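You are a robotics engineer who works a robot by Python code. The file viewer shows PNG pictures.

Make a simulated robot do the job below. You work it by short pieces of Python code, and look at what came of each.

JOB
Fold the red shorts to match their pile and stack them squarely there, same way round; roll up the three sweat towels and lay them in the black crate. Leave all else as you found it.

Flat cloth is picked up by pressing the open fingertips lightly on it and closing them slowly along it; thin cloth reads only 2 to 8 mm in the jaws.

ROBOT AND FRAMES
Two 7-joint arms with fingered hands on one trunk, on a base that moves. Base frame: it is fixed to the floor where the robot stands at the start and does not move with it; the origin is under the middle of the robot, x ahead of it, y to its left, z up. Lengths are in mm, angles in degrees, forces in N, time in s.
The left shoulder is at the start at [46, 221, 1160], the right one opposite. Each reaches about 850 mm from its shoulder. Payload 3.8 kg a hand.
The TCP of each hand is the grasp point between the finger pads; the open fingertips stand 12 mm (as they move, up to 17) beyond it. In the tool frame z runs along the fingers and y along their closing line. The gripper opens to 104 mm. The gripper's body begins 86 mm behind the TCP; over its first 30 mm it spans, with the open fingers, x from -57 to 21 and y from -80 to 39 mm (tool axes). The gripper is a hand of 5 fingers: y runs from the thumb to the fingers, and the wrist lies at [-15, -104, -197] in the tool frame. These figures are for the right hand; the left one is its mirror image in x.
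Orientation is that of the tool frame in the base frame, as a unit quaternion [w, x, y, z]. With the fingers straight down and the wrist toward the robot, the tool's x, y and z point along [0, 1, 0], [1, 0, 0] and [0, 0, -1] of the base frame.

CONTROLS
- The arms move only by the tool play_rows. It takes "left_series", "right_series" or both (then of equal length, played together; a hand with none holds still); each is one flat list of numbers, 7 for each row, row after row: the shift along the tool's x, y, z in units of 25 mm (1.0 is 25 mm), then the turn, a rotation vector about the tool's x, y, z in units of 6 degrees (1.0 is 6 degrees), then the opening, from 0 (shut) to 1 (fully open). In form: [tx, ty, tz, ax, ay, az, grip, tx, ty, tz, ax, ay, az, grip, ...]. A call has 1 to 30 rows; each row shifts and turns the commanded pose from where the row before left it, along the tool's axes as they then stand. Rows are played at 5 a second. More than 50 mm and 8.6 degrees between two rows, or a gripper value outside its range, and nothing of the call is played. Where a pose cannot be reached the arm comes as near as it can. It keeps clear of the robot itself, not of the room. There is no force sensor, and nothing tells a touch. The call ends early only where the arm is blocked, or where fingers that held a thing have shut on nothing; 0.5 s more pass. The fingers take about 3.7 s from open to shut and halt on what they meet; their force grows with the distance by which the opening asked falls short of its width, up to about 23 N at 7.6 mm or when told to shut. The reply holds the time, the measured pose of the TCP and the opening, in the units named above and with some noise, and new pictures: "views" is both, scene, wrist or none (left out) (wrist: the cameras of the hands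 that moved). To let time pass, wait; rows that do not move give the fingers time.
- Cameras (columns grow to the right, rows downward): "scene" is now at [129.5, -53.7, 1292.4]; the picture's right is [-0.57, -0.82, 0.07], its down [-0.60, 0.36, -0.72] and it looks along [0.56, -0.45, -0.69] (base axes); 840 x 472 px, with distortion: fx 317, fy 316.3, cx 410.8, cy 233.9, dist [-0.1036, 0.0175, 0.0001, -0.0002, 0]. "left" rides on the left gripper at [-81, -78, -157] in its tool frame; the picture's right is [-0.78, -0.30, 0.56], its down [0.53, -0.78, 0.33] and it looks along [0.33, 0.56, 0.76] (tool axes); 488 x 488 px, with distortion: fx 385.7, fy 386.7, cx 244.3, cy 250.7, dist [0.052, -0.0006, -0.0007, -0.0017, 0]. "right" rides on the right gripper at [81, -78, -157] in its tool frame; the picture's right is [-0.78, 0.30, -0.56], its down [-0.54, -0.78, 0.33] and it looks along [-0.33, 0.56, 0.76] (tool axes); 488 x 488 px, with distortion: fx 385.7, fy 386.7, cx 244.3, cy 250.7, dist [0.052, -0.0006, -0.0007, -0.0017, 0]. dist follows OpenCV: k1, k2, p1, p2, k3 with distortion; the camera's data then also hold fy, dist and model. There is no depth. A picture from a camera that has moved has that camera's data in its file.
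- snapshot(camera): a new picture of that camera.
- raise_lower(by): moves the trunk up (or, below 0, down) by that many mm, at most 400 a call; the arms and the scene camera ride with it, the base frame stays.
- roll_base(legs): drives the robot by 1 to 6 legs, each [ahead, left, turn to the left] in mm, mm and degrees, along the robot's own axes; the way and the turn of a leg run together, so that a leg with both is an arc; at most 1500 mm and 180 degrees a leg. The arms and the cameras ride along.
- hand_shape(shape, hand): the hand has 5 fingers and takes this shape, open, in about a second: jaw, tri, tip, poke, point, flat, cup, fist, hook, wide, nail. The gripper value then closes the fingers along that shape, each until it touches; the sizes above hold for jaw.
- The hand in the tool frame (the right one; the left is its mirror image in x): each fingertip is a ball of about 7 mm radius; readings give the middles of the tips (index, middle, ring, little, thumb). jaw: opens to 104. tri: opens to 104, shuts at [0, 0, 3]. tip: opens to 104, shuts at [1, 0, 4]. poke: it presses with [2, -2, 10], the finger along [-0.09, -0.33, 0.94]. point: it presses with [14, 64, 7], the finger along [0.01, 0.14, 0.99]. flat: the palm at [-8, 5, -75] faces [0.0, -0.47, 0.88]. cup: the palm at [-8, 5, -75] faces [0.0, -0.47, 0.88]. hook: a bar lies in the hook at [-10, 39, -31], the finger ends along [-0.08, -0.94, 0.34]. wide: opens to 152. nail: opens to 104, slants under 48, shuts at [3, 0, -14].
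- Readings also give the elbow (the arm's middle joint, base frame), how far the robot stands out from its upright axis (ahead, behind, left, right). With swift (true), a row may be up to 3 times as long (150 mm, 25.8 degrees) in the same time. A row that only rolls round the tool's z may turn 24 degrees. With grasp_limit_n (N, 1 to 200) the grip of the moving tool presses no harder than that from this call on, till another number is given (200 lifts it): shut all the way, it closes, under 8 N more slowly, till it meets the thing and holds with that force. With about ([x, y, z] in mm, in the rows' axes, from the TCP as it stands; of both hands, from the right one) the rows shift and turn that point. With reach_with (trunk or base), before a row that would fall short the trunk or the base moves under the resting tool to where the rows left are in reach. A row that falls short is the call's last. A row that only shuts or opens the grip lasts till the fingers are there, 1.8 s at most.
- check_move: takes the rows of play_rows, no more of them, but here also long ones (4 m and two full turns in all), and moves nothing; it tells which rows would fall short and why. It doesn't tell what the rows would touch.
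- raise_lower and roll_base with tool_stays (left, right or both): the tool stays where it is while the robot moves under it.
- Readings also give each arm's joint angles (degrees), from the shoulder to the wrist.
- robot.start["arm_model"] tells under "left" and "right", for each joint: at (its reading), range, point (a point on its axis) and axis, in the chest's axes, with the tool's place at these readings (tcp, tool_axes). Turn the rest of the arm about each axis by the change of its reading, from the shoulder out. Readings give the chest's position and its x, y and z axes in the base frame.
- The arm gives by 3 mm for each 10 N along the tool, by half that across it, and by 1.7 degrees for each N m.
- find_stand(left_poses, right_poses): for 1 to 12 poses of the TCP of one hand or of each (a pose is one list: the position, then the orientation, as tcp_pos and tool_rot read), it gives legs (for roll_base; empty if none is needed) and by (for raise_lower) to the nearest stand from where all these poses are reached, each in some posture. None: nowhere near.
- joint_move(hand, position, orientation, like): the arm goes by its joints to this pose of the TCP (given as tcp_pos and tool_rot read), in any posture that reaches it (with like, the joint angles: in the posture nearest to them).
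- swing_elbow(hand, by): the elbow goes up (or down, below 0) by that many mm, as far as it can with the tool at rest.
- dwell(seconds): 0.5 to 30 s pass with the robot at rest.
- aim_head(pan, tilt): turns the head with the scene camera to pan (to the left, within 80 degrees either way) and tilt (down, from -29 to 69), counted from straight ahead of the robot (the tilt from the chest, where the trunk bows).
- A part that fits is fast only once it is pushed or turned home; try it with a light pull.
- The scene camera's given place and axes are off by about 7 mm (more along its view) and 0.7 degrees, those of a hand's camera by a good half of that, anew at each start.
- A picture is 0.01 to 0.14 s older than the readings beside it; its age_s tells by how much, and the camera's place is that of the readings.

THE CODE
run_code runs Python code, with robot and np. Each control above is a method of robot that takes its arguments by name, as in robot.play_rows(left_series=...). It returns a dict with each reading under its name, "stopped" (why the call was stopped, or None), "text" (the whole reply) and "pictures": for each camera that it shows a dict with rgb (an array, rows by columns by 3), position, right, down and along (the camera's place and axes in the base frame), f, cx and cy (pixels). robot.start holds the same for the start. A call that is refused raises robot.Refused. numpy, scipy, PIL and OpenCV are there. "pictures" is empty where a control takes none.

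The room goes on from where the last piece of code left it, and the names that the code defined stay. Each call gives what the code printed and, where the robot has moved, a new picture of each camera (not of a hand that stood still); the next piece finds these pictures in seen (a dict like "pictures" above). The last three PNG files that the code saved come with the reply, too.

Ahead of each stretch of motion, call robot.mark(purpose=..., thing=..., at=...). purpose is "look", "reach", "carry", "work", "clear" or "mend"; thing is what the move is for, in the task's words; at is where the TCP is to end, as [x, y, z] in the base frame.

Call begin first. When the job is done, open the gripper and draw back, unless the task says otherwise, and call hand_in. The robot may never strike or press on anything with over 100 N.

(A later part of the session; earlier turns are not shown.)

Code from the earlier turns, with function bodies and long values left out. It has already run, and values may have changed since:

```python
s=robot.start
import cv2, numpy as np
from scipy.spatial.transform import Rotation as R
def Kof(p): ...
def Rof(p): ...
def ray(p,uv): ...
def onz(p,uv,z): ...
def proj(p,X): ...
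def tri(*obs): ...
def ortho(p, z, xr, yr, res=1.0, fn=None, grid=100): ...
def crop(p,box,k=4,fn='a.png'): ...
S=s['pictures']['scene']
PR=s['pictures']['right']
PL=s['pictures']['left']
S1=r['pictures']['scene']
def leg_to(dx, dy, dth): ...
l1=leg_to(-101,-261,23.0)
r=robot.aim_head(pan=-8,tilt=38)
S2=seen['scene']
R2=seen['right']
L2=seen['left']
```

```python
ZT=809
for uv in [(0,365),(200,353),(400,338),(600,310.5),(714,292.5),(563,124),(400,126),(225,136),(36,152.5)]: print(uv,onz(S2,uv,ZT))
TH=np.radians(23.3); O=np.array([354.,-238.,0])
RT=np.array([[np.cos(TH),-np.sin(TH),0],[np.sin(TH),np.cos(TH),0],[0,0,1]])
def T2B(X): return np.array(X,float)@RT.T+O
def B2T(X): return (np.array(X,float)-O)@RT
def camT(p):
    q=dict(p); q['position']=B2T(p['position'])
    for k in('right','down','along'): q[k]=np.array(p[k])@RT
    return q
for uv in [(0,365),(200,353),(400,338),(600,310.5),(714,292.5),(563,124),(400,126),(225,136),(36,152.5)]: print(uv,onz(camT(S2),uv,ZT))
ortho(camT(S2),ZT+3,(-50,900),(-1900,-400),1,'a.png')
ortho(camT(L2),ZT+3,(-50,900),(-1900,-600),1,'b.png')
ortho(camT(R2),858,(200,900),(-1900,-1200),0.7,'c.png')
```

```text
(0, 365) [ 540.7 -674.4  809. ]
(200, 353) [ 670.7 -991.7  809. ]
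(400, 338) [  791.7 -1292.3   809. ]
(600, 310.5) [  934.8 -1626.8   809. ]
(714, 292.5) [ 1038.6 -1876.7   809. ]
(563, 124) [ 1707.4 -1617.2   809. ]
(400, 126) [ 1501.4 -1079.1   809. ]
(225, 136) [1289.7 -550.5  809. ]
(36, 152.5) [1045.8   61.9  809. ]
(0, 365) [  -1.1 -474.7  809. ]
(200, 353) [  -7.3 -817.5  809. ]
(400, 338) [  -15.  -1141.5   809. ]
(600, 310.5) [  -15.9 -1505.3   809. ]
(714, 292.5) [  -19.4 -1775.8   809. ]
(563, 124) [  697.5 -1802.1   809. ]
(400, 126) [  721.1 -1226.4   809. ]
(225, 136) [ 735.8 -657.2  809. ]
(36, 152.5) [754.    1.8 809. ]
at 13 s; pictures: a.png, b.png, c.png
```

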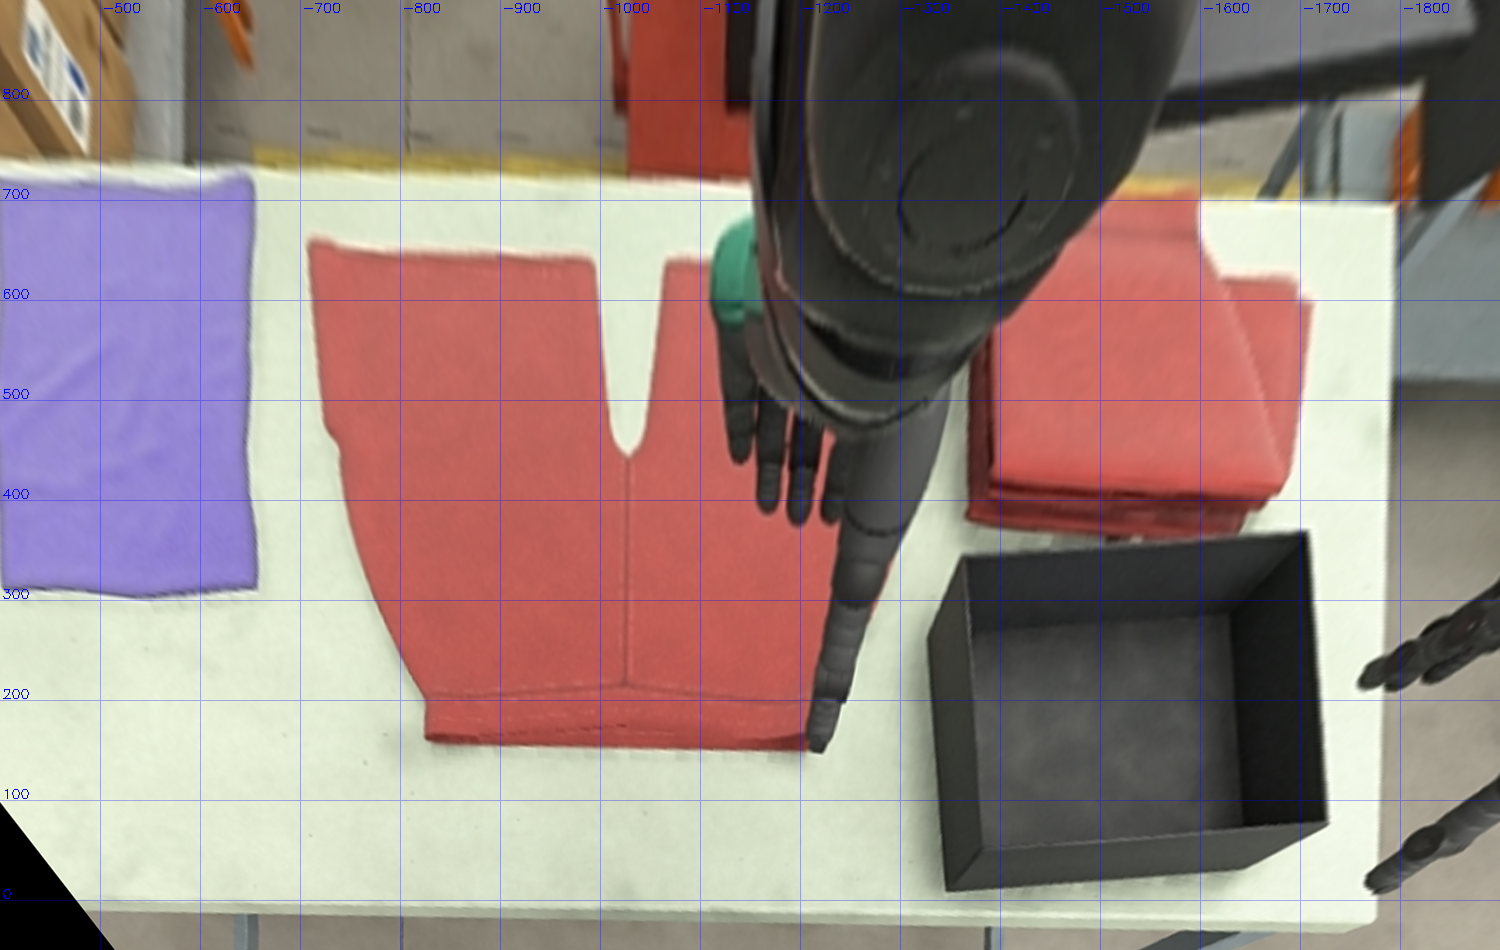

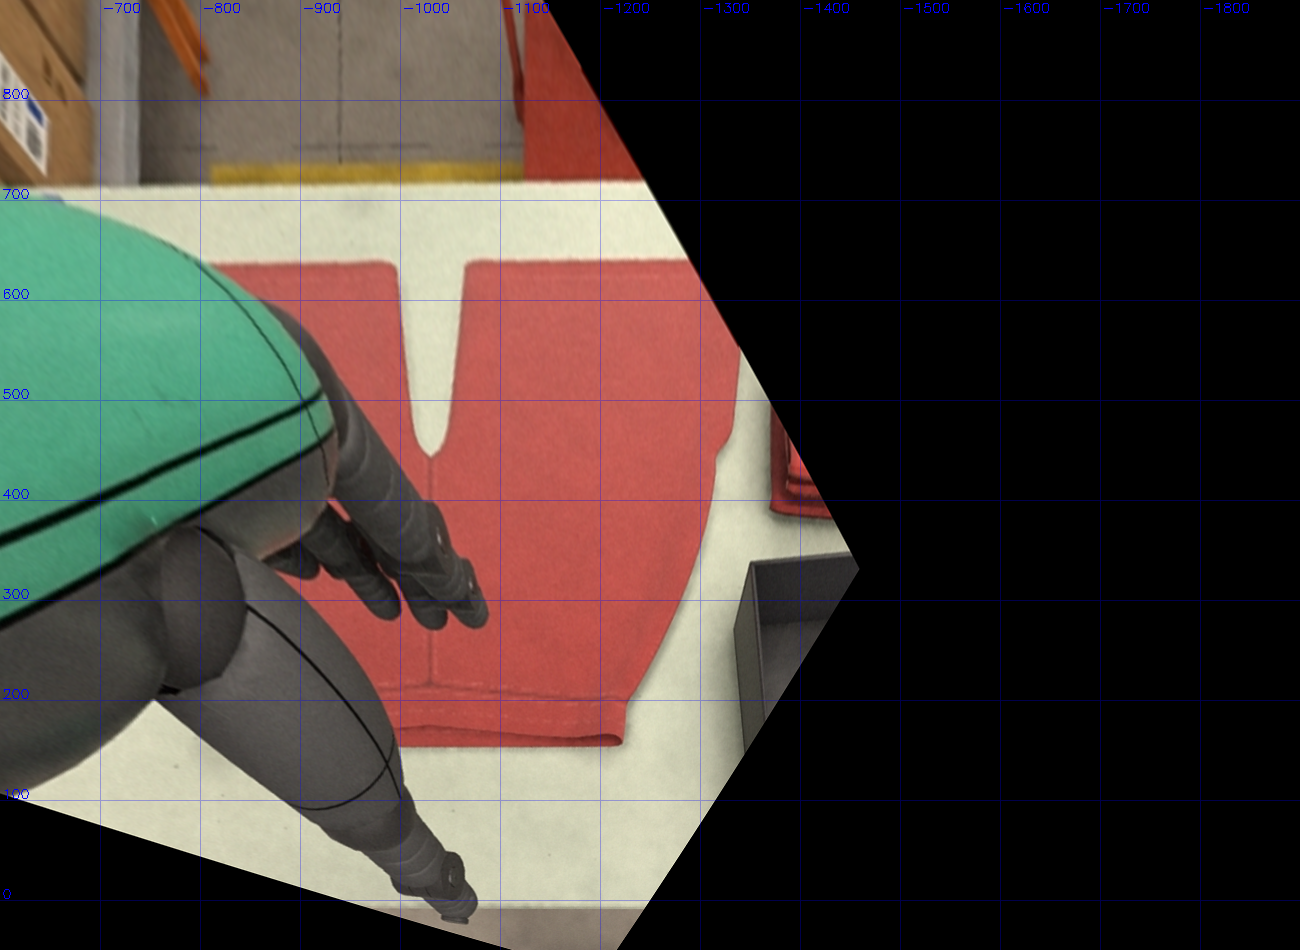

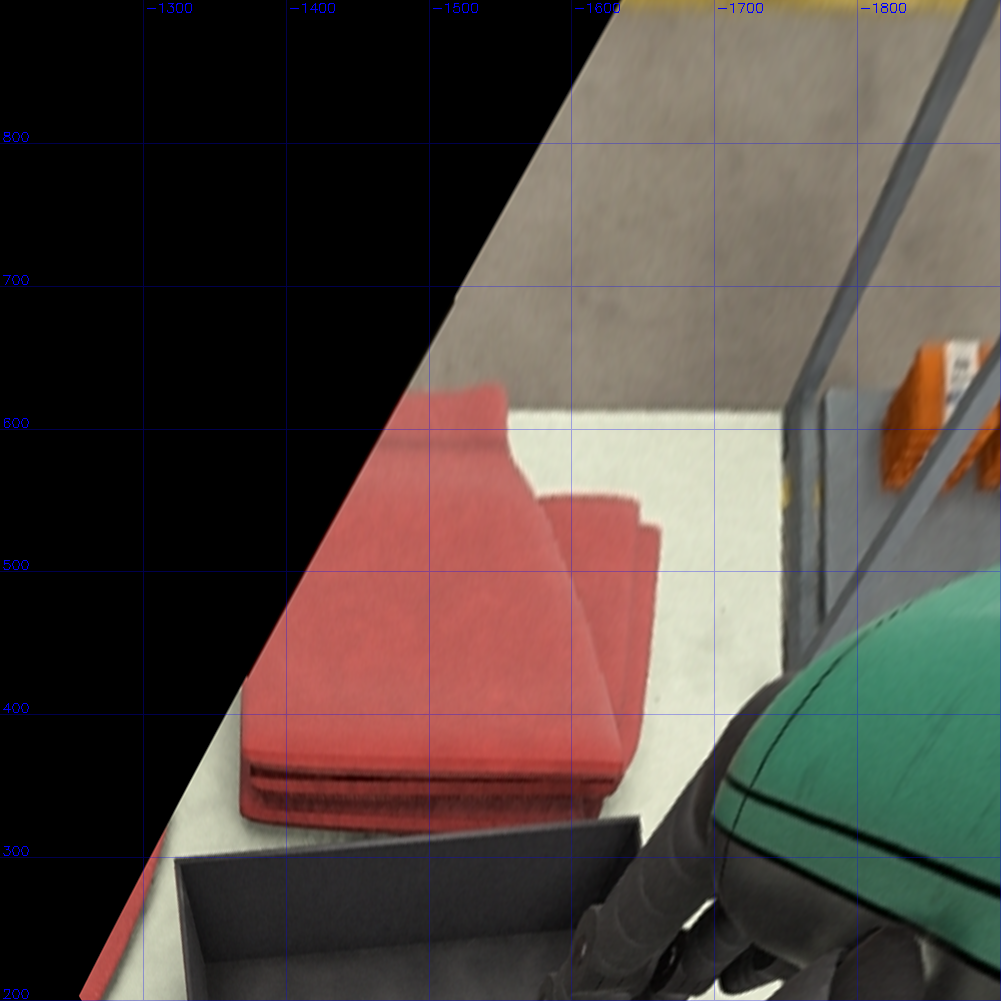

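```python
AM=s['arm_model']
def q2R(q): return R.from_quat([q[1],q[2],q[3],q[0]]).as_matrix()
def R2q(M):
    q=R.from_matrix(M).as_quat(); return [float(q[3]),float(q[0]),float(q[1]),float(q[2])]
def fk(hand,q):
    m=AM[hand]; Rm=np.eye(3); t=np.zeros(3); pts=[]; axs=[]
    for i in range(7):
        a=np.array(m['axis'][i]); a=a/np.linalg.norm(a); p=np.array(m['point'][i])
        pts.append(Rm@p+t); axs.append(Rm@a)
        Ri=R.from_rotvec(a*np.radians(q[i]-m['at'][i])).as_matrix()
        t=t+Rm@(p-Ri@p); Rm=Rm@Ri
    M=np.array(m['tool_axes']).T; u_,_,v_=np.linalg.svd(M); M=u_@v_
    return Rm@np.array(m['tcp'])+t, Rm@M, np.array(pts), np.array(axs)
R0=np.array([[0,1,0],[1,0,0],[0,0,-1.]]).T
def ori(yaw=0,pitch=0,roll=0):
    # table frame. yaw: about z (to the left); pitch: fingers swing forward (toward tool +y); roll: about the closing line, fingers swing to the left
    return R.from_euler('z',yaw,degrees=True).as_matrix()@R.from_euler('y',-pitch,degrees=True).as_matrix()@R.from_euler('x',roll,degrees=True).as_matrix()@R0
def poseB(p,M): return [float(x) for x in T2B(p)]+R2q(RT@M)
st=r
def show(r):
    for h in('left','right'):
        print(h,B2T(r[h+'_tcp_pos']),'gap',r[h+'_finger_gap'],'z',(RT.T@q2R(r[h+'_tool_rot']))[:,2]*100,'y',(RT.T@q2R(r[h+'_tool_rot']))[:,1]*100,'q',r[h+'_joint angles'],'elb',B2T(r[h+'_elbow']))
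    b=r['robot x, y, heading']; print('base',B2T([b[0],b[1],0])[:2],round(b[2]-np.degrees(TH),1),'chest',B2T(r['chest position']),'pitch',round(np.degrees(np.arcsin(-r['chest axes'][0][2])),1),'trunk',r['trunk travel left (down, up)'],'t',r['time_s'],'stopped',r['stopped'])
show(r)
for nm,l,rr in [('L far',[poseB([620,-730,815],ori(0))],None),('L far y-90',[poseB([620,-730,815],ori(-90,0,30))],None),('R far',None,[poseB([620,-1340,815],ori(0))]),('both pile',[poseB([620,-1390,870],ori(0))],[poseB([620,-1620,870],ori(0))])]:
    kw={}
    if l: kw['left_poses']=l
    if rr: kw['right_poses']=rr
    try: print(nm,robot.find_stand(**kw)['text'])
    except Exception as e: print(nm,e)
```

```text
left [   27.5 -1169.9  1044.2] gap 103.7 z [   0.7   -0.3 -100. ] y [100.    0.4   0.7] q [111.3, 17.0, -88.0, 112.7, -112.5, 93.9, -85.3] elb [ -73.5 -825.4 1231. ]
right [  -26.6 -1506.2  1018.1] gap 103.7 z [   0.9    0.1 -100. ] y [100.    0.6   0.9] q [45.2, 131.6, -44.1, 133.8, 103.2, -33.8, 18.7] elb [ -444.3 -1557.3  1314.1]
base [ -397.1 -1104.5] 0.0 chest [ -391.6 -1104.6  1165.2] pitch 7.3 trunk [-237.0, 219.0] t 13.0 stopped None
L far legs: [[225.0, 225.0, 0.0], [0.0, 0.0, -30.0]]
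by: -100.0
L far y-90 legs: [[225.0, 300.0, 0.0], [0.0, 0.0, -60.0]]
by: -100.0
R far legs: [[225.0, -75.0, 0.0], [0.0, 0.0, 30.0]]
by: -100.0
both pile legs: None
by: None
at 13 s; pictures: scene
```

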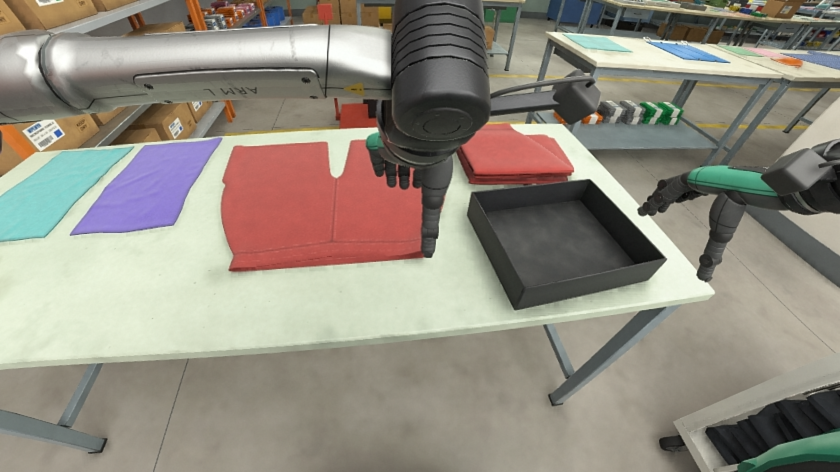

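```python
def fs(l=None,rr=None):
    kw={}
    if l: kw['left_poses']=l
    if rr: kw['right_poses']=rr
    x=robot.find_stand(**kw); return x['legs'],x['by']
for u in (400,450,500,530,560,580,600,620,660,700):
    print(u,fs([poseB([u,-900,830],ori(0))],[poseB([u,-1300,830],ori(0))]),fs(None,[poseB([u,-1300,830],ori(0))]))
```

```text
400 ([[75.0, 0.0, 0.0]], -200.0) ([[75.0, 0.0, 0.0]], -200.0)
450 ([[225.0, 0.0, 0.0]], 0.0) ([[225.0, 0.0, 0.0]], 0.0)
500 ([[225.0, 0.0, 0.0]], -100.0) ([[225.0, 0.0, 0.0]], -100.0)
530 ([[225.0, 0.0, 0.0]], -100.0) ([[150.0, 0.0, 0.0], [0.0, 0.0, 15.0]], -200.0)
560 ([[225.0, 0.0, 0.0]], -100.0) ([[225.0, 0.0, 0.0], [0.0, 0.0, 15.0]], -100.0)
580 ([[1200.0, 0.0, 0.0]], -200.0) ([[225.0, 0.0, 0.0], [0.0, 0.0, 30.0]], -100.0)
600 ([[1200.0, 0.0, 0.0]], -200.0) ([[225.0, 0.0, 0.0], [0.0, 0.0, 30.0]], -100.0)
620 ([[1200.0, 0.0, 0.0]], -200.0) ([[225.0, -75.0, 0.0], [0.0, 0.0, 30.0]], -100.0)
660 ([[1200.0, 0.0, 0.0]], -200.0) ([[225.0, -150.0, 0.0], [0.0, 0.0, 60.0]], -100.0)
700 ([[1200.0, 0.0, 0.0]], -200.0) ([[225.0, -150.0, 0.0], [0.0, 0.0, 60.0]], -100.0)
at 13 s; pictures: scene
```

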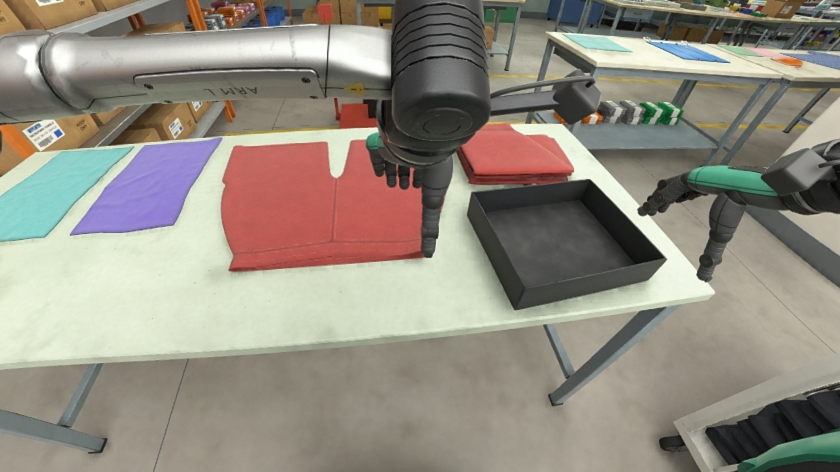

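```python
from scipy.optimize import least_squares
def chestT(u,v,h,z=1065,pitch=7.3,dx=6.8):
    Rz=R.from_euler('z',h,degrees=True).as_matrix()
    return np.array([u,v,z])+Rz@np.array([dx,0,0]), Rz@R.from_euler('y',pitch,degrees=True).as_matrix()
def chest_now(r):
    return B2T(r['chest position']), RT.T@np.array(r['chest axes']).T
def ik(hand,ch,p,M,q0,wmid=0.0,it=60):
    c,Rc=ch; pt=Rc.T@(np.array(p,float)-c); Mt=Rc.T@M
    rg=np.array(AM[hand]['range']); q=np.clip(np.array(q0,float),rg[:,0]+2,rg[:,1]-2); mid=rg.mean(1); half=(rg[:,1]-rg[:,0])/2
    for k in range(it):
        P,Mm,pts,axs=fk(hand,q)
        e=np.r_[(pt-P)/300,R.from_matrix(Mt@Mm.T).as_rotvec()]
        J=np.vstack([np.cross(axs,P-pts).T/300,axs.T])
        Jp=J.T@np.linalg.inv(J@J.T+1e-3*np.eye(6))
        dq=Jp@e
        x=(q-mid)/half
        if wmid and k<it-10: dq+=(np.eye(7)-np.linalg.pinv(J)@J)@(-wmid*x**3)
        n=np.abs(dq).max()
        if n>0.3: dq*=0.3/n
        q=np.clip(q+np.degrees(dq),rg[:,0]+1,rg[:,1]-1)
        if not wmid and np.linalg.norm(e)<1e-4: break
    P,Mm,pts,axs=fk(hand,q)
    err=np.linalg.norm(pt-P)+5*np.degrees(np.linalg.norm(R.from_matrix(Mt@Mm.T).as_rotvec()))
    return q,err,Rc@pts[3]+c,Rc@pts[5]+c
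rng=np.random.default_rng(0)
def iks(hand,ch,p,M,n=10):
    rg=np.array(AM[hand]['range']); out=[]
    for i in range(n):
        q,e,el,w=ik(hand,ch,p,M,rng.uniform(rg[:,0],rg[:,1])*0.8,wmid=0.3)
        if e<3 and not any(np.abs(q-o[0]).max()<15 for o in out): out.append((q,el,np.min(np.minimum(q-rg[:,0],rg[:,1]-q))))
    return out
ch=chest_now(r)
for h in('left','right'):
    P,M,_,_=fk(h,r[h+'_joint angles']); print(ch[1]@P+ch[0])
ch=chestT(-180,-1100,0)
for h,p,M in [('left',[300,-950,820],ori(0)),('right',[300,-1250,820],ori(0)),('left',[300,-950,820],ori(-90)),('right',[300,-1250,820],ori(90)),('left',[200,-850,820],ori(90)),('left',[200,-1200,820],ori(90,30))]:
    print(h,p)
    for o in iks(h,ch,p,M): print('   ',o)
```

```text
[   27.  -1170.2  1044.5]
[  -27.  -1506.6  1017.9]
left [300, -950, 820]
    (array([ 51.9,  50.3, -49.3, 125.8,  36.7, -88.4,  57.5]), array([  23.3, -668.6,  928.7]), np.float64(18.185418753560484))
    (array([  90.1,   58.7,  -90.2,  125.8, -132. ,   74.1, -106.8]), array([  41.7, -644.6, 1037.8]), np.float64(18.22843945885927))
    (array([ -40.5,  138.6,   36.1,  125.8, -121.9,   48.4,  -85.2]), array([  53.2, -698.8, 1197.2]), np.float64(8.401683053106836))
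right [300, -1250, 820]
    (array([-44.3, 135.1,  40.4, 125.7,  57.4, -51.8,  92. ]), array([   53. , -1513.4,  1179.7]), np.float64(11.873801561482395))
    (array([ 19.5, -22. ,  -1.8, 125.8, 159. ,  99.2, 168.6]), array([  -47.8, -1210.8,   802.2]), np.float64(1.0))
    (array([ 53.2,  50.9, -50.6, 125.8,  37.3, -87.8,  58.2]), array([   24.2, -1533.3,   933.2]), np.float64(18.246755415609712))
    (array([ 70.8,  56.9, -69.7, 125.8,  43.4, -80.8,  66.5]), array([   34.3, -1550.6,   988.1]), np.float64(18.24578759612531))
left [300, -950, 820]
    (array([ 61.8,  50.3, -51.1,  98.1,  98.3, -79.1, -51.6]), array([  43.6, -669. ,  956.7]), np.float64(35.9080327365872))
    (array([-45.8, 139.6,  32.1,  98.1, -18.1,  44. ,  96.1]), array([  67.3, -701.4, 1179.5]), np.float64(7.441640269575828))
    (array([ 80.3,  55.9, -75.5,  98. , -69.9,  68.3, 125.5]), array([  47.8, -653.1, 1012.5]), np.float64(45.95493370872522))
right [300, -1250, 820]
    (array([ 65.4,  51.9, -55.9,  98.1, 100.8, -76.6, -52.1]), array([   44.3, -1535.7,   968.9]), np.float64(38.362003481493005))
    (array([-45.8, 139.6,  32.1,  98. , -18. ,  44. ,  96.1]), array([   67.3, -1498.3,  1179.8]), np.float64(7.410921277178886))
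    (array([ 74.3,  54.8, -67.7,  98.1, -73.5,  71.4, 126.6]), array([   46.3, -1543.7,   996.1]), np.float64(43.634479617056584))
left [200, -850, 820]
    (array([ 112.2,   53.2, -113.5,  127.1, -101.2,  110.8,  -18.5]), array([  59.5, -661.4, 1099.3]), np.float64(4.230163290569905))
left [200, -1200, 820]
at 13 s; pictures: none, as the robot has not moved
```

```python
def segd(a,b,c,d):
    t=np.linspace(0,1,12)[:,None]; A=a+(b-a)*t; B=c+(d-c)*t
    return np.linalg.norm(A[:,None]-B[None],axis=2).min()
def caps(hand,ch,q):
    c,Rc=ch; P,M,pts,_=fk(hand,q); W=lambda x:Rc@x+c
    sx=1 if hand=='right' else -1
    cam=P+M@np.array([81*sx,-78,-165])
    return [(W(pts[1]),W(pts[3]),55),(W(pts[3]),W(pts[5]),50),(W(pts[5]),W(P+M@[-15*sx,30,-90]),45),(W(P+M@[-15*sx,30,-90]),W(P),30),(W(cam),W(pts[5]),25)]
def clear2(cl,cr): return min(segd(a,b,c,d)-r1-r2 for a,b,r1 in cl for c,d,r2 in cr)
QN=np.array([55,50,-50,100,65,-75,0.])
def tilt(M,fwd=0,left=0):
    return R.from_euler('x',left,degrees=True).as_matrix()@R.from_euler('y',-fwd,degrees=True).as_matrix()@M
def evalpath(ch,PLs,PRs,verbose=False):
    ql=QN.copy();qr=QN.copy();me=0;mc=1e9;mq=999
    for (pl,Ml),(pr,Mr) in zip(PLs,PRs):
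        ql,el,_,_=ik('left',ch,pl,Ml,ql,0.2,30);qr,er,_,_=ik('right',ch,pr,Mr,qr,0.2,30)
        c=clear2(caps('left',ch,ql),caps('right',ch,qr))
        me=max(me,el,er);mc=min(mc,c);mq=min(mq,ql[3],qr[3])
        if verbose: print(ql,qr,round(el,1),round(er,1),round(c))
    return round(me,1),round(mc),round(mq)
VC=-1028
def arc(u,v0,M0,M1,n=5,hk=0.7):
    rad=v0-VC; out=[]
    for t in np.linspace(0,1,n):
        M=R.from_rotvec(R.from_matrix(M1@M0.T).as_rotvec()*t).as_matrix()@M0
        out.append((np.array([u,VC+rad*np.cos(np.pi*t),820+hk*rad*np.sin(np.pi*t)]),M))
    return out
for hd in (25,35,45):
  for vb in (-940,-980,-1020,-1060):
    ch=chestT(-175,vb,hd)
    far=arc(580,-745,tilt(ori(70),15),tilt(ori(70),15,25)); near=arc(205,-850,ori(-70),tilt(ori(-70),0,0))
    print('B',hd,vb,evalpath(ch,near,far))
for hd in (-25,-35,-45):
  for vb in (-980,-1020,-1060,-1100):
    ch=chestT(-175,vb,hd)
    far=arc(580,-745,tilt(ori(-80),15),tilt(ori(-80),15,20)); near=arc(205,-850,ori(80),tilt(ori(80),0,25))
    print('A',hd,vb,evalpath(ch,far,near))
```

```text
B 25 -940 (np.float64(173.9), 28, 3)
B 25 -980 (np.float64(1594.2), -34, 3)
B 25 -1020 (np.float64(1618.1), 25, 3)
B 25 -1060 (np.float64(1658.4), 2, 3)
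B 35 -940 (np.float64(288.3), 70, 14)
B 35 -980 (np.float64(198.1), 62, 5)
B 35 -1020 (np.float64(101.4), 49, 29)
B 35 -1060 (np.float64(1603.3), 27, 3)
B 45 -940 (np.float64(378.9), 61, 20)
B 45 -980 (np.float64(301.5), 78, 22)
B 45 -1020 (np.float64(220.9), 68, 34)
B 45 -1060 (np.float64(136.5), 52, 42)
A -25 -980 (np.float64(147.7), 59, 3)
A -25 -1020 (np.float64(120.1), 57, 20)
A -25 -1060 (np.float64(89.7), 39, 23)
A -25 -1100 (np.float64(1895.5), 59, 3)
A -35 -980 (np.float64(87.5), 84, 9)
A -35 -1020 (np.float64(86.4), 62, 4)
A -35 -1060 (np.float64(181.0), 49, 3)
A -35 -1100 (np.float64(269.9), 55, 22)
A -45 -980 (np.float64(130.1), 80, 3)
A -45 -1020 (np.float64(211.3), 84, 20)
A -45 -1060 (np.float64(289.9), 70, 29)
A -45 -1100 (np.float64(367.4), 47, 30)
at 13 s; pictures: none, as the robot has not moved
```

```python
def wristof(hand,p,M): return np.array(p,float)+M@np.array([-15 if hand=='right' else 15,-104,-197])
def shoulder(hand,ch): return ch[0]+ch[1]@np.array([39.8,221 if hand=='left' else -221,0])
for nm,hd,vb in (('A',-35,-1000),('B',35,-1020)):
    ch=chestT(-175,vb,hd)
    if nm=='A':
        PLs=arc(580,-745,tilt(ori(-80),15),tilt(ori(-80),15,20)); PRs=arc(205,-850,ori(80),tilt(ori(80),0,25))
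    else:
        PRs=arc(580,-745,tilt(ori(70),15),tilt(ori(70),15,25)); PLs=arc(205,-850,ori(-70),tilt(ori(-70),0,0))
    evalpath(ch,PLs,PRs,True)
    print([round(np.linalg.norm(wristof('left',*x)-shoulder('left',ch))) for x in PLs],[round(np.linalg.norm(wristof('right',*x)-shoulder('right',ch))) for x in PRs])
for q4 in (2,10,20,30,50):
    q=QN.copy();q[3]=q4;_,_,pts,_=fk('left',q);print(q4,np.linalg.norm(pts[5]-pts[1]))
```

```text
[ 35.8  80.7 -24.6  55.6 118.3 -68.2 -88. ] [ 75.8 -22.  -82.   74.2  79.3 -65.5 -21.7] 0.0 37.0 90
[ 66.   72.7 -27.1  65.   90.7 -85.8 -64.3] [ 85.1 -13.4 -75.1  84.3  92.3 -65.9 -21.7] 0.0 0.0 74
[ 93.4  47.5 -47.7  58.1  74.2 -89.1 -46.7] [ 81.5   5.5 -65.2  93.2 102.3 -72.2 -31.9] 0.0 0.0 109
[106.1   4.4 -53.1   3.   61.  -72.6 -55.3] [ 70.5  19.  -55.9  90.8 108.8 -80.1 -49.7] 22.3 0.0 87
[ 92.5  -2.9 -58.8   4.   56.5 -61.5 -47.8] [ 58.5  20.9 -51.   81.4 109.  -83.5 -66.6] 85.3 0.0 85
[576, 555, 571, 639, 689] [531, 500, 470, 478, 509]
[ 70.3  21.5 -66.1  97.5  88.3 -75.4 -37.4] [ 81.4  14.1 -45.8  29.2  58.3 -51.2 -35.9] 0.0 0.0 85
[ 83.3  15.8 -68.   98.7  94.9 -76.2 -25.9] [ 81.3  34.4 -41.3  58.9  65.2 -66.  -27.2] 0.0 0.0 116
[ 92.7  -1.1 -72.9  93.6  93.7 -71.1 -11.7] [ 69.6  62.  -26.4  74.   87.4 -72.1 -36.4] 0.0 0.0 114
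[ 93.  -20.5 -79.7  81.5  86.8 -64.1  -4.2] [ 23.9  90.1  -9.   62.4 138.5 -64.2 -72.5] 0.0 0.0 49
[ 79.5 -22.  -86.6  74.1  74.4 -60.   -4.8] [ 35.2  64.9  12.   30.  108.9 -84.7 -93.1] 101.4 0.0 68
[454, 450, 469, 509, 535] [615, 570, 532, 561, 614]
2 620.9053914140072
10 622.7806839332821
20 620.8725220996687
30 614.2549931703694
50 587.1312434768228
at 13 s; pictures: none, as the robot has not moved
```

```python
for hd in (-25,-30,-35):
  for vb in (-860,-900,-940):
    PLs=arc(595,-740,tilt(ori(-75),12),tilt(ori(-75),12,15)); PRs=arc(190,-855,ori(75),tilt(ori(75),0,25))
    ch=chestT(-175,vb,hd); a=evalpath(ch,PLs[:2],PRs[:2]); d=[round(np.linalg.norm(wristof('left',*PLs[0])-shoulder('left',ch))),round(np.linalg.norm(wristof('right',*PRs[0])-shoulder('right',ch)))]
    ch=chestT(-175,vb-260,hd); b=evalpath(ch,PLs[3:],PRs[3:]); d2=[round(np.linalg.norm(wristof('left',*PLs[4])-shoulder('left',ch))),round(np.linalg.norm(wristof('right',*PRs[4])-shoulder('right',ch)))]
    print(hd,vb,a,d,b,d2)
ch=chestT(-175,-900,-30);evalpath(ch,PLs[:2],PRs[:2],True)
ch=chestT(-175,-1200,-30);evalpath(ch,PLs[3:],PRs[3:],True)
```

```text
-25 -860 (np.float64(0.0), 151, 47) [585, 424] (np.float64(59.3), 59, 3) [667, 419]
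-25 -900 (np.float64(0.0), 126, 49) [590, 437] (np.float64(35.4), 46, 3) [648, 418]
-25 -940 (np.float64(0.0), 100, 45) [597, 453] (np.float64(14.0), 37, 20) [632, 420]
-30 -860 (np.float64(0.0), 154, 56) [571, 440] (np.float64(34.3), 64, 3) [648, 438]
-30 -900 (np.float64(0.0), 128, 56) [577, 453] (np.float64(8.8), 57, 18) [629, 436]
-30 -940 (np.float64(0.0), 103, 52) [585, 468] (np.float64(0.0), 44, 32) [613, 437]
-35 -860 (np.float64(0.0), 152, 62) [559, 457] (np.float64(7.5), 76, 17) [629, 457]
-35 -900 (np.float64(0.0), 126, 61) [565, 468] (np.float64(0.0), 64, 34) [611, 454]
-35 -940 (np.float64(0.0), 96, 57) [574, 482] (np.float64(0.0), 47, 46) [595, 455]
[ 56.6  59.8 -28.   55.6  91.3 -71.2 -69.1] [ 73.2   0.9 -77.3  98.   75.8 -68.4 -14.1] 0.0 0.0 128
[ 82.6  52.4 -39.8  56.4  80.3 -83.3 -53.1] [ 80.5  10.5 -69.8 103.3  90.9 -68.9 -17. ] 0.0 0.0 131
[ 91.6  36.5 -49.1  47.3  70.  -82.8 -46.7] [ 70.6   6.  -66.8 102.5  87.6 -62.2 -18.1] 0.0 0.0 44
[ 83.9  21.  -50.7  31.9  61.7 -68.  -48.2] [ 54.8  15.3 -63.8 101.9  90.8 -59.4 -37.2] 0.0 0.0 62
at 13 s; pictures: none, as the robot has not moved
```

```python
def baseT(r):
    b=r['robot x, y, heading']; p=B2T([b[0],b[1],0]); return p[0],p[1],b[2]-np.degrees(TH)
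def legT(r,u,v,h):
    u0,v0,h0=baseT(r); a=np.radians(h0)
    d=np.array([[np.cos(a),np.sin(a)],[-np.sin(a),np.cos(a)]])@[u-u0,v-v0]
    return leg_to(d[0],d[1],h-h0)
def mark(pu,th,at): robot.mark(purpose=pu,thing=th,at=[float(x) for x in T2B(at)])
mark('reach','red shorts',[600,-740,815])
r=robot.roll_base(legs=[legT(r,-182,-970,-35)]); show(r)
if not r['stopped']:
    r=robot.raise_lower(by=-100); show(r)
    print(r['stands out'])
```

```text
left [  122.2 -1254.2  1044.1] gap 103.7 z [   0.6   -0.4 -100. ] y [ 85.6 -51.7   0.7] q [111.3, 17.0, -88.0, 112.7, -112.5, 93.9, -85.3] elb [ 215.4 -908.1 1230.8]
right [  -98.8 -1513.3  1018.1] gap 103.7 z [   0.8   -0.4 -100. ] y [ 85.7 -51.5   0.8] q [45.2, 131.6, -44.1, 133.8, 103.2, -33.8, 18.7] elb [ -482.  -1339.4  1314.1]
base [-208.1 -976.6] -31.7 chest [-201.3 -980.  1165. ] pitch 7.3 trunk [-237.0, 219.0] t 19.5 stopped stopped in leg 1: the robot was blocked (the scanner: something stands in the base's way); the commanded pose is now the measured one
at 19 s; pictures: scene, right, left
```

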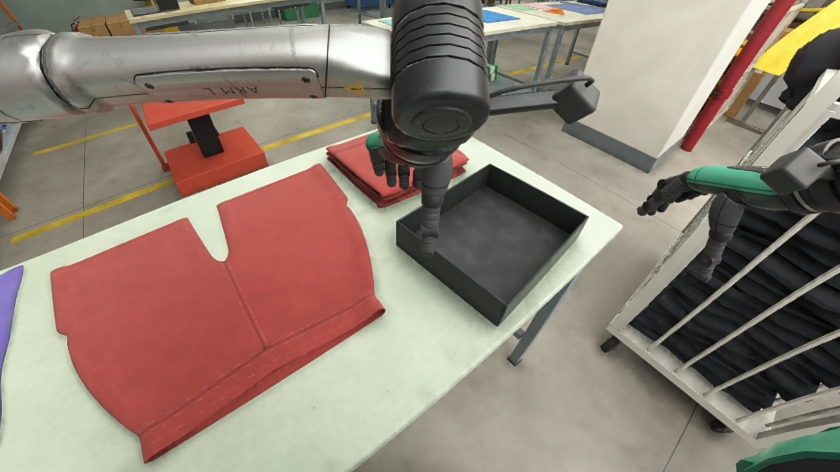

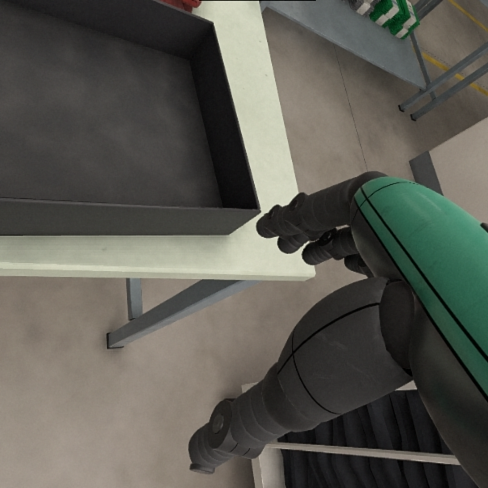

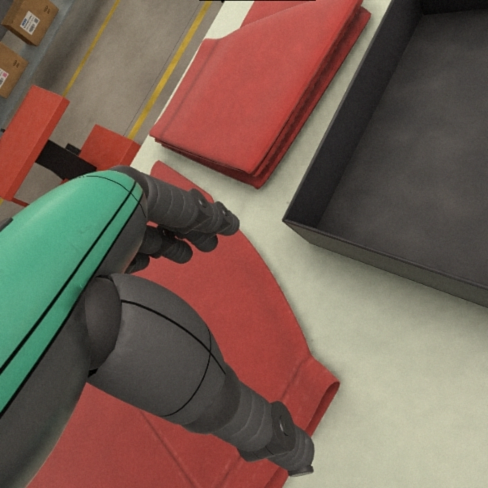

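```python
S3=seen['scene'];R3=seen['right'];L3=seen['left']
print(r['stands out'])
crop(L3,(130,0,390,240),5,'a.png')
crop(S3,(30,130,400,472),4,'b.png')
crop(S3,(310,120,640,340),5,'c.png')
```

```text
[500.0, 370.0, 350.0, 520.0]
at 19 s; pictures: a.png, b.png, c.png
```

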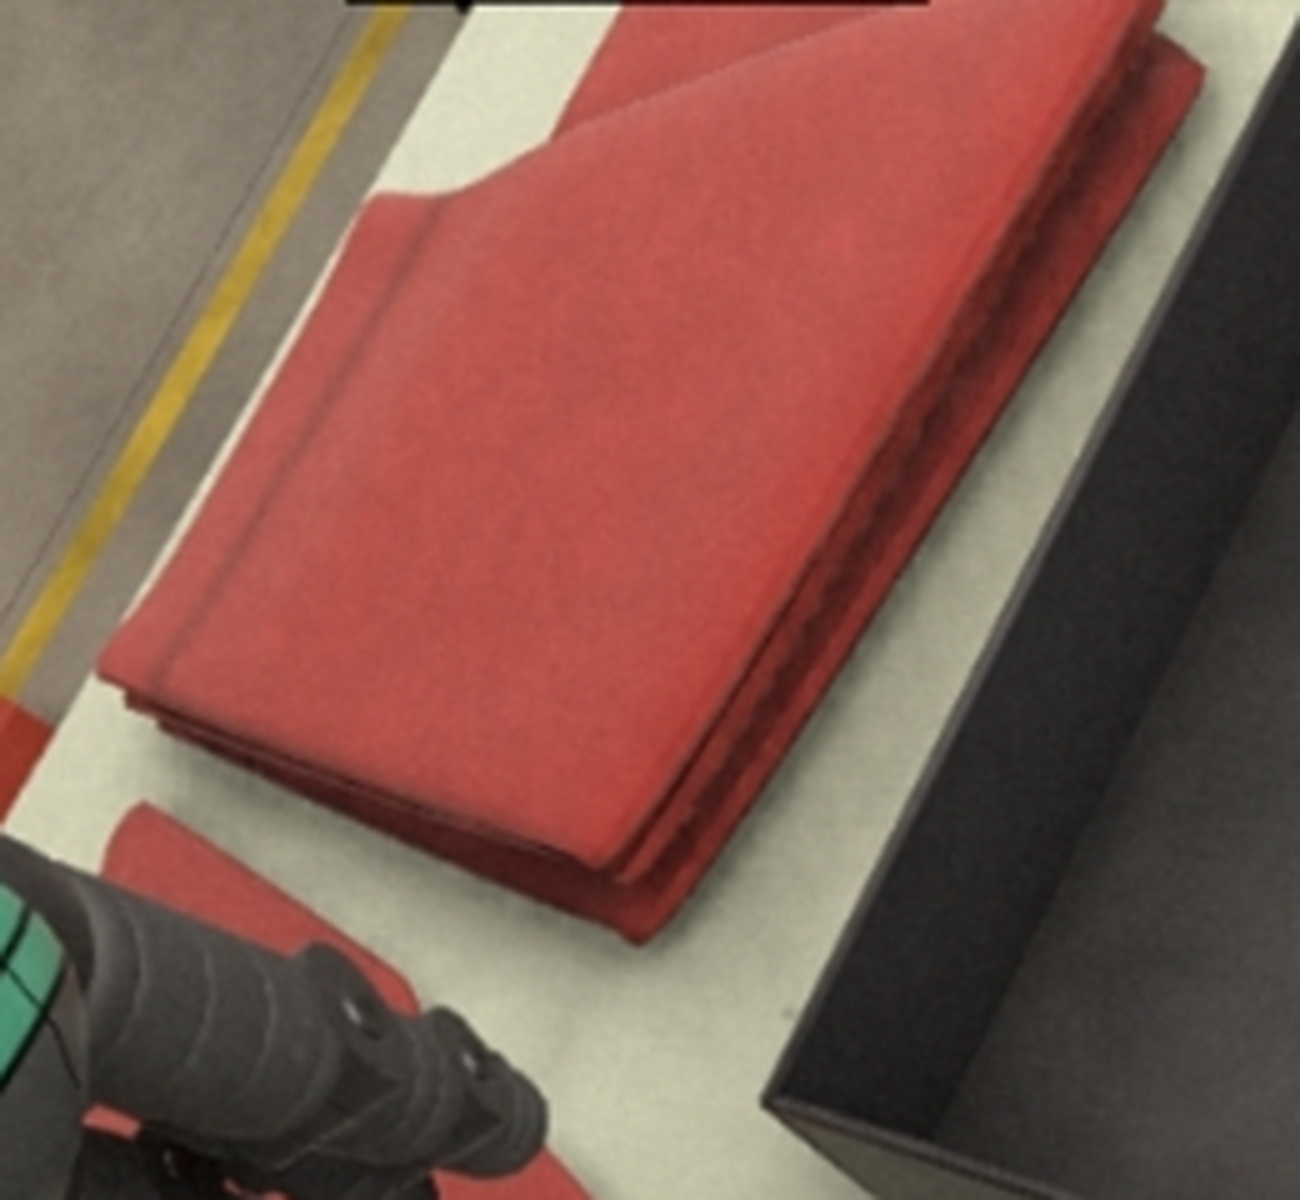

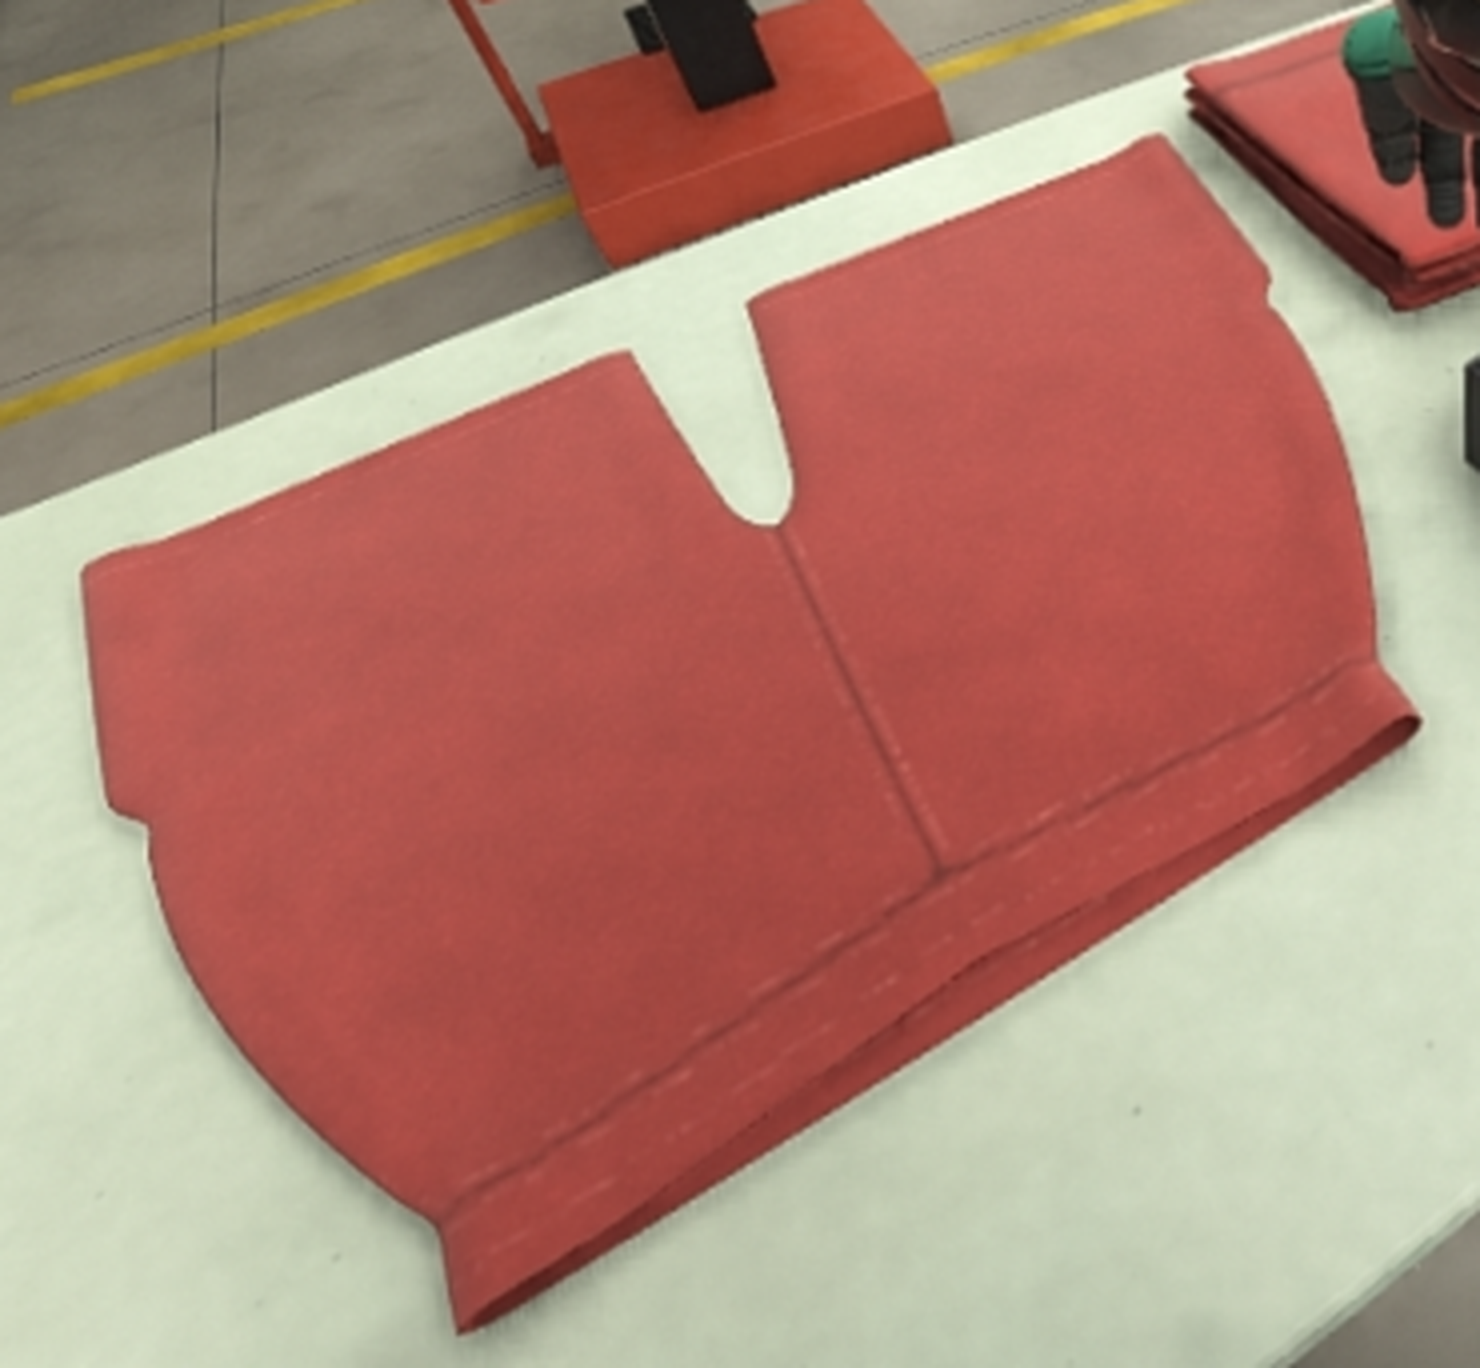

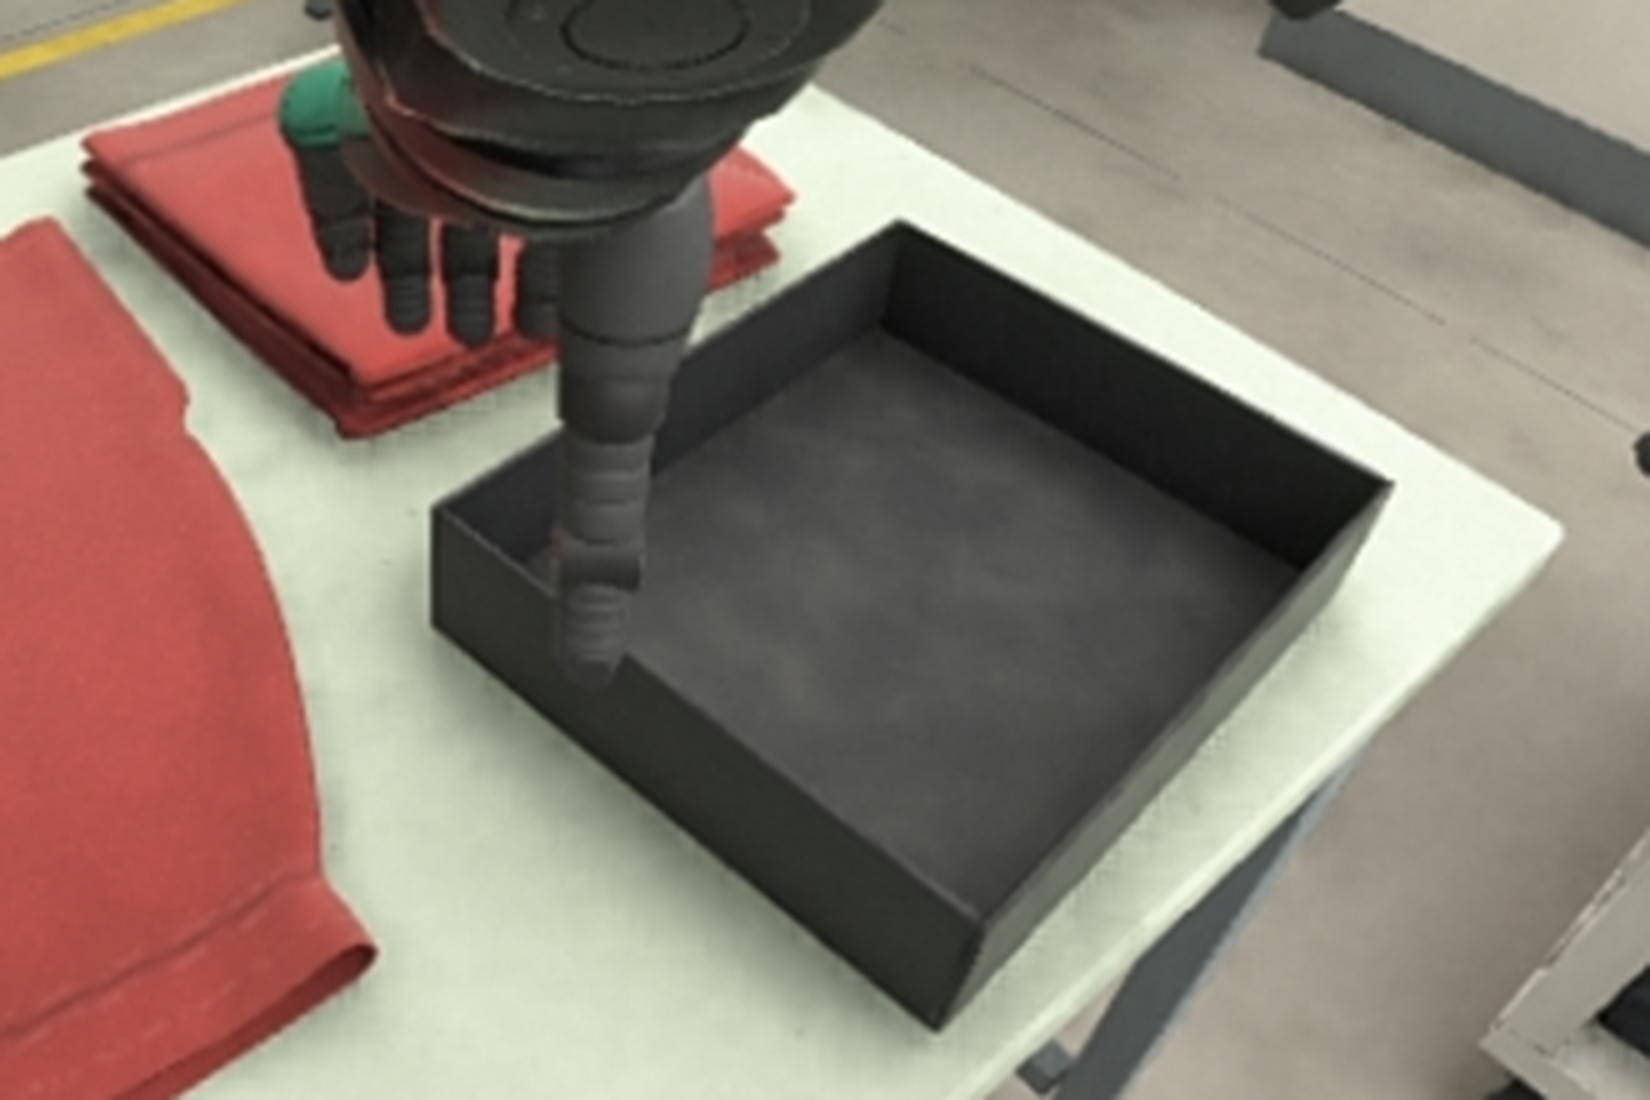

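```python
V={'S':('scene',S),'S1':('scene',S1),'S2':('scene',S2),'S3':('scene',S3),'PR':('right',PR),'R2':('right',R2),'R3':('right',R3),'PL':('left',PL),'L2':('left',L2),'L3':('left',L3)}
def cc(x0,y0,k): return lambda X,Y:(x0+X/k-0.5,y0+Y/k-0.5)
s0=cc(200,20,4);s2a=cc(440,100,5);s2c=cc(0,120,3);r2=cc(140,0,5);l3=cc(130,0,5);s3b=cc(30,130,4);s3c=cc(310,120,5);dd=cc(0,0,1)
OBS={
'crFLt':{'S2':s2a(160,463),'S3':s3c(434,506),'L3':l3(763,1103),'R2':dd(121,13),'L2':dd(393,68)},
'crFRt':{'S2':s2a(750,396),'S3':s3c(900,220),'R2':r2(948,880),'R3':dd(213,21)},
'crNRt':{'S2':s2a(1135,794),'S3':s3c(1394,484),'R3':dd(259,209)},
'crNLt':{'S2':s2a(422,940),'S3':s3c(980,922)},
'T_crNLb':{'S2':s2a(375,1050),'S3':s3c(936,1032)},
'T_crFLb':{'S2':s2a(136,575),'S3':s3c(432,626)},
'T_NR':{'S2':s2a(1374,962),'S3':s3c(1563,530),'R2':dd(341,459),'R3':dd(314,275)},
'T_FR':{'S2':s2a(615,121),'S3':s3c(812,85),'R2':r2(1263,544)},
'T_FL':{'S2':s2c(108,97),'PL':dd(181,96)},
'crotch':{'S2':s2c(1010,175),'S3':s3b(774,526),'L2':dd(184,170),'S':s0(980,285)},
'seamT':{'S2':s2c(997,364),'S3':s3b(942,874),'L2':dd(220,284)},
'wR':{'S3':s3b(1421,722),'L2':dd(367,238),'L3':dd(339,383)},
'wL':{'S2':s2c(686,452),'S3':s3b(459,1334)},
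'hemL':{'S2':s2c(702,79),'S3':s3b(82,572),'S':s0(665,315)},
'hemR':{'S3':s3b(1162,134),'L3':l3(143,802),'S':s0(962,184)},
'pWL':{'S3':s3c(82,143),'L3':l3(97,668),'S':s0(972,150)},
'pWR':{'S2':s2a(347,118),'R2':r2(910,152),'L3':l3(372,197)},
'pNLt':{'S2':s2a(170,365),'S3':s3c(365,385),'L3':l3(600,865),'R2':r2(215,85)},
'pNRt':{'S2':s2a(668,352),'S3':s3c(796,197),'R2':r2(946,775),'S':s0(1232,161)},
'pNLb':{'S2':s2a(146,412),'S3':s3c(345,436),'L3':l3(640,945),'R2':r2(135,160)},
'pNRb':{'S3':s3c(780,258),'L3':l3(1205,68)},
'pHem':{'S2':s2a(570,191),'R2':r2(1082,520)},
'puNL':{'S':s0(762,565),'S2':s2c(210,346),'PR':dd(291,137)},
'puNR':{'S':s0(922,440),'S2':s2c(521,315),'PR':dd(388,175)},
'teNR':{'S':s0(709,603),'S2':s2c(133,352),'PR':dd(259,124)},
'teNL':{'S':s0(433,791),'PR':dd(84,36),'PL':dd(381,119)},
'ye':{'S':s0(1054,811),'PR':dd(239,306),'S1':dd(235,267)},
}
CAL={'scene':np.zeros(6),'left':np.zeros(6),'right':np.zeros(6)}
def fix(name,p,cal=None):
    c=(cal or CAL)[name]; q=camT(p); M=Rof(q)
    q['position']=q['position']+M.T@c[:3]; M2=R.from_rotvec(np.radians(c[3:])).as_matrix()@M
    q['right'],q['down'],q['along']=M2; return q
def bundle():
    names=list(OBS); X0=np.array([tri(*[(fix(*V[v]),uv) for v,uv in OBS[n].items()])[0] for n in names])
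    vs=list(V)
    def res(x,ret=False):
        cal={'scene':x[:6],'left':x[6:12],'right':x[12:18]}; zt=x[18]; dv=x[19:19+3*len(vs)].reshape(-1,3); X=x[19+3*len(vs):].reshape(-1,3)
        C={v:fix(*V[v],cal) for v in vs}
        for v,d in zip(vs,dv): C[v]['position']=C[v]['position']+d
        o=[]
        for n,Xi in zip(names,X):
            for v,uv in OBS[n].items(): o+=list((proj(C[v],Xi)-uv)/0.7)
            if n.startswith('T_'): o.append((Xi[2]-zt)/1.0)
        if ret: return cal,zt,X,np.array(o)
        o+=list(x[:3]/5)+list(x[3:6]/0.5)+list(x[6:9]/4)+list(x[9:12]/0.4)+list(x[12:15]/4)+list(x[15:18]/0.4)+list(dv.ravel()/1.5)
        return np.array(o)
    x0=np.r_[CAL['scene'],CAL['left'],CAL['right'],809,np.zeros(3*len(vs)),X0.ravel()]
    so=least_squares(res,x0,loss='soft_l1'); cal,zt,X,o=res(so.x,True)
    print('rms',o.std(),'zt',zt); 
    for k in cal: print(k,np.round(cal[k],2).tolist())
    return cal,zt,dict(zip(names,X))
cal,zt,PT=bundle()
for n in PT: print(n,PT[n])
```

```text
rms 5.457604383322092 zt 805.9448853351212
scene [1.81, -6.61, -1.86, 0.47, 0.0, 0.59]
left [-0.39, -0.84, 2.42, 0.23, 0.14, -0.55]
right [-3.44, 1.82, -0.08, 0.59, -0.32, -0.43]
crFLt [  272.5 -1333.    873.9]
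crFRt [  298.8 -1639.9   872.7]
crNRt [   40.  -1655.3   878. ]
crNLt [   16.9 -1353.9   874.2]
T_crNLb [   15.3 -1355.1   806. ]
T_crFLb [  272.4 -1332.4   806. ]
T_NR [   -9.7 -1796.7   805.8]
T_FR [  709.6 -1805.1   806.3]
T_FL [726.8 -12.3 805.7]
crotch [  447.6 -1026.6   809.2]
seamT [  216.9 -1026.4   810.3]
wR [  154.8 -1219.7   815.9]
wL [ 157.1 -827.2  813.3]
hemL [ 633.9 -713.9  817. ]
hemR [  640.  -1347.    809.2]
pWL [  647.6 -1376.5   845.1]
pWR [  642.7 -1564.    845.5]
pNLt [  379.1 -1375.    848.1]
pNRt [  373.8 -1648.    845. ]
pNLb [  384.9 -1367.    813.3]
pNRb [  372.3 -1644.3   807.7]
pHem [  558.9 -1683.3   836.3]
puNL [ 303.4 -405.6  809.6]
puNR [ 314.1 -654.1  808.1]
teNR [ 302.1 -342.9  809.7]
teNL [318.9 -96.4 805.4]
ye [  18.6 -293.6  810.3]
at 19 s; pictures: none, as the robot has not moved
```

```python
for n in OBS:
    e={v:np.round(proj(fix(*V[v],cal),PT[n])-uv,1).tolist() for v,uv in OBS[n].items()}
    if max(abs(x) for y in e.values() for x in y)>1.8: print(n,e)
```

```text
T_FR {'S2': [0.2, 0.2], 'S3': [-43.8, -23.9], 'R2': [-0.5, 0.9]}
at 19 s; pictures: none, as the robot has not moved
```

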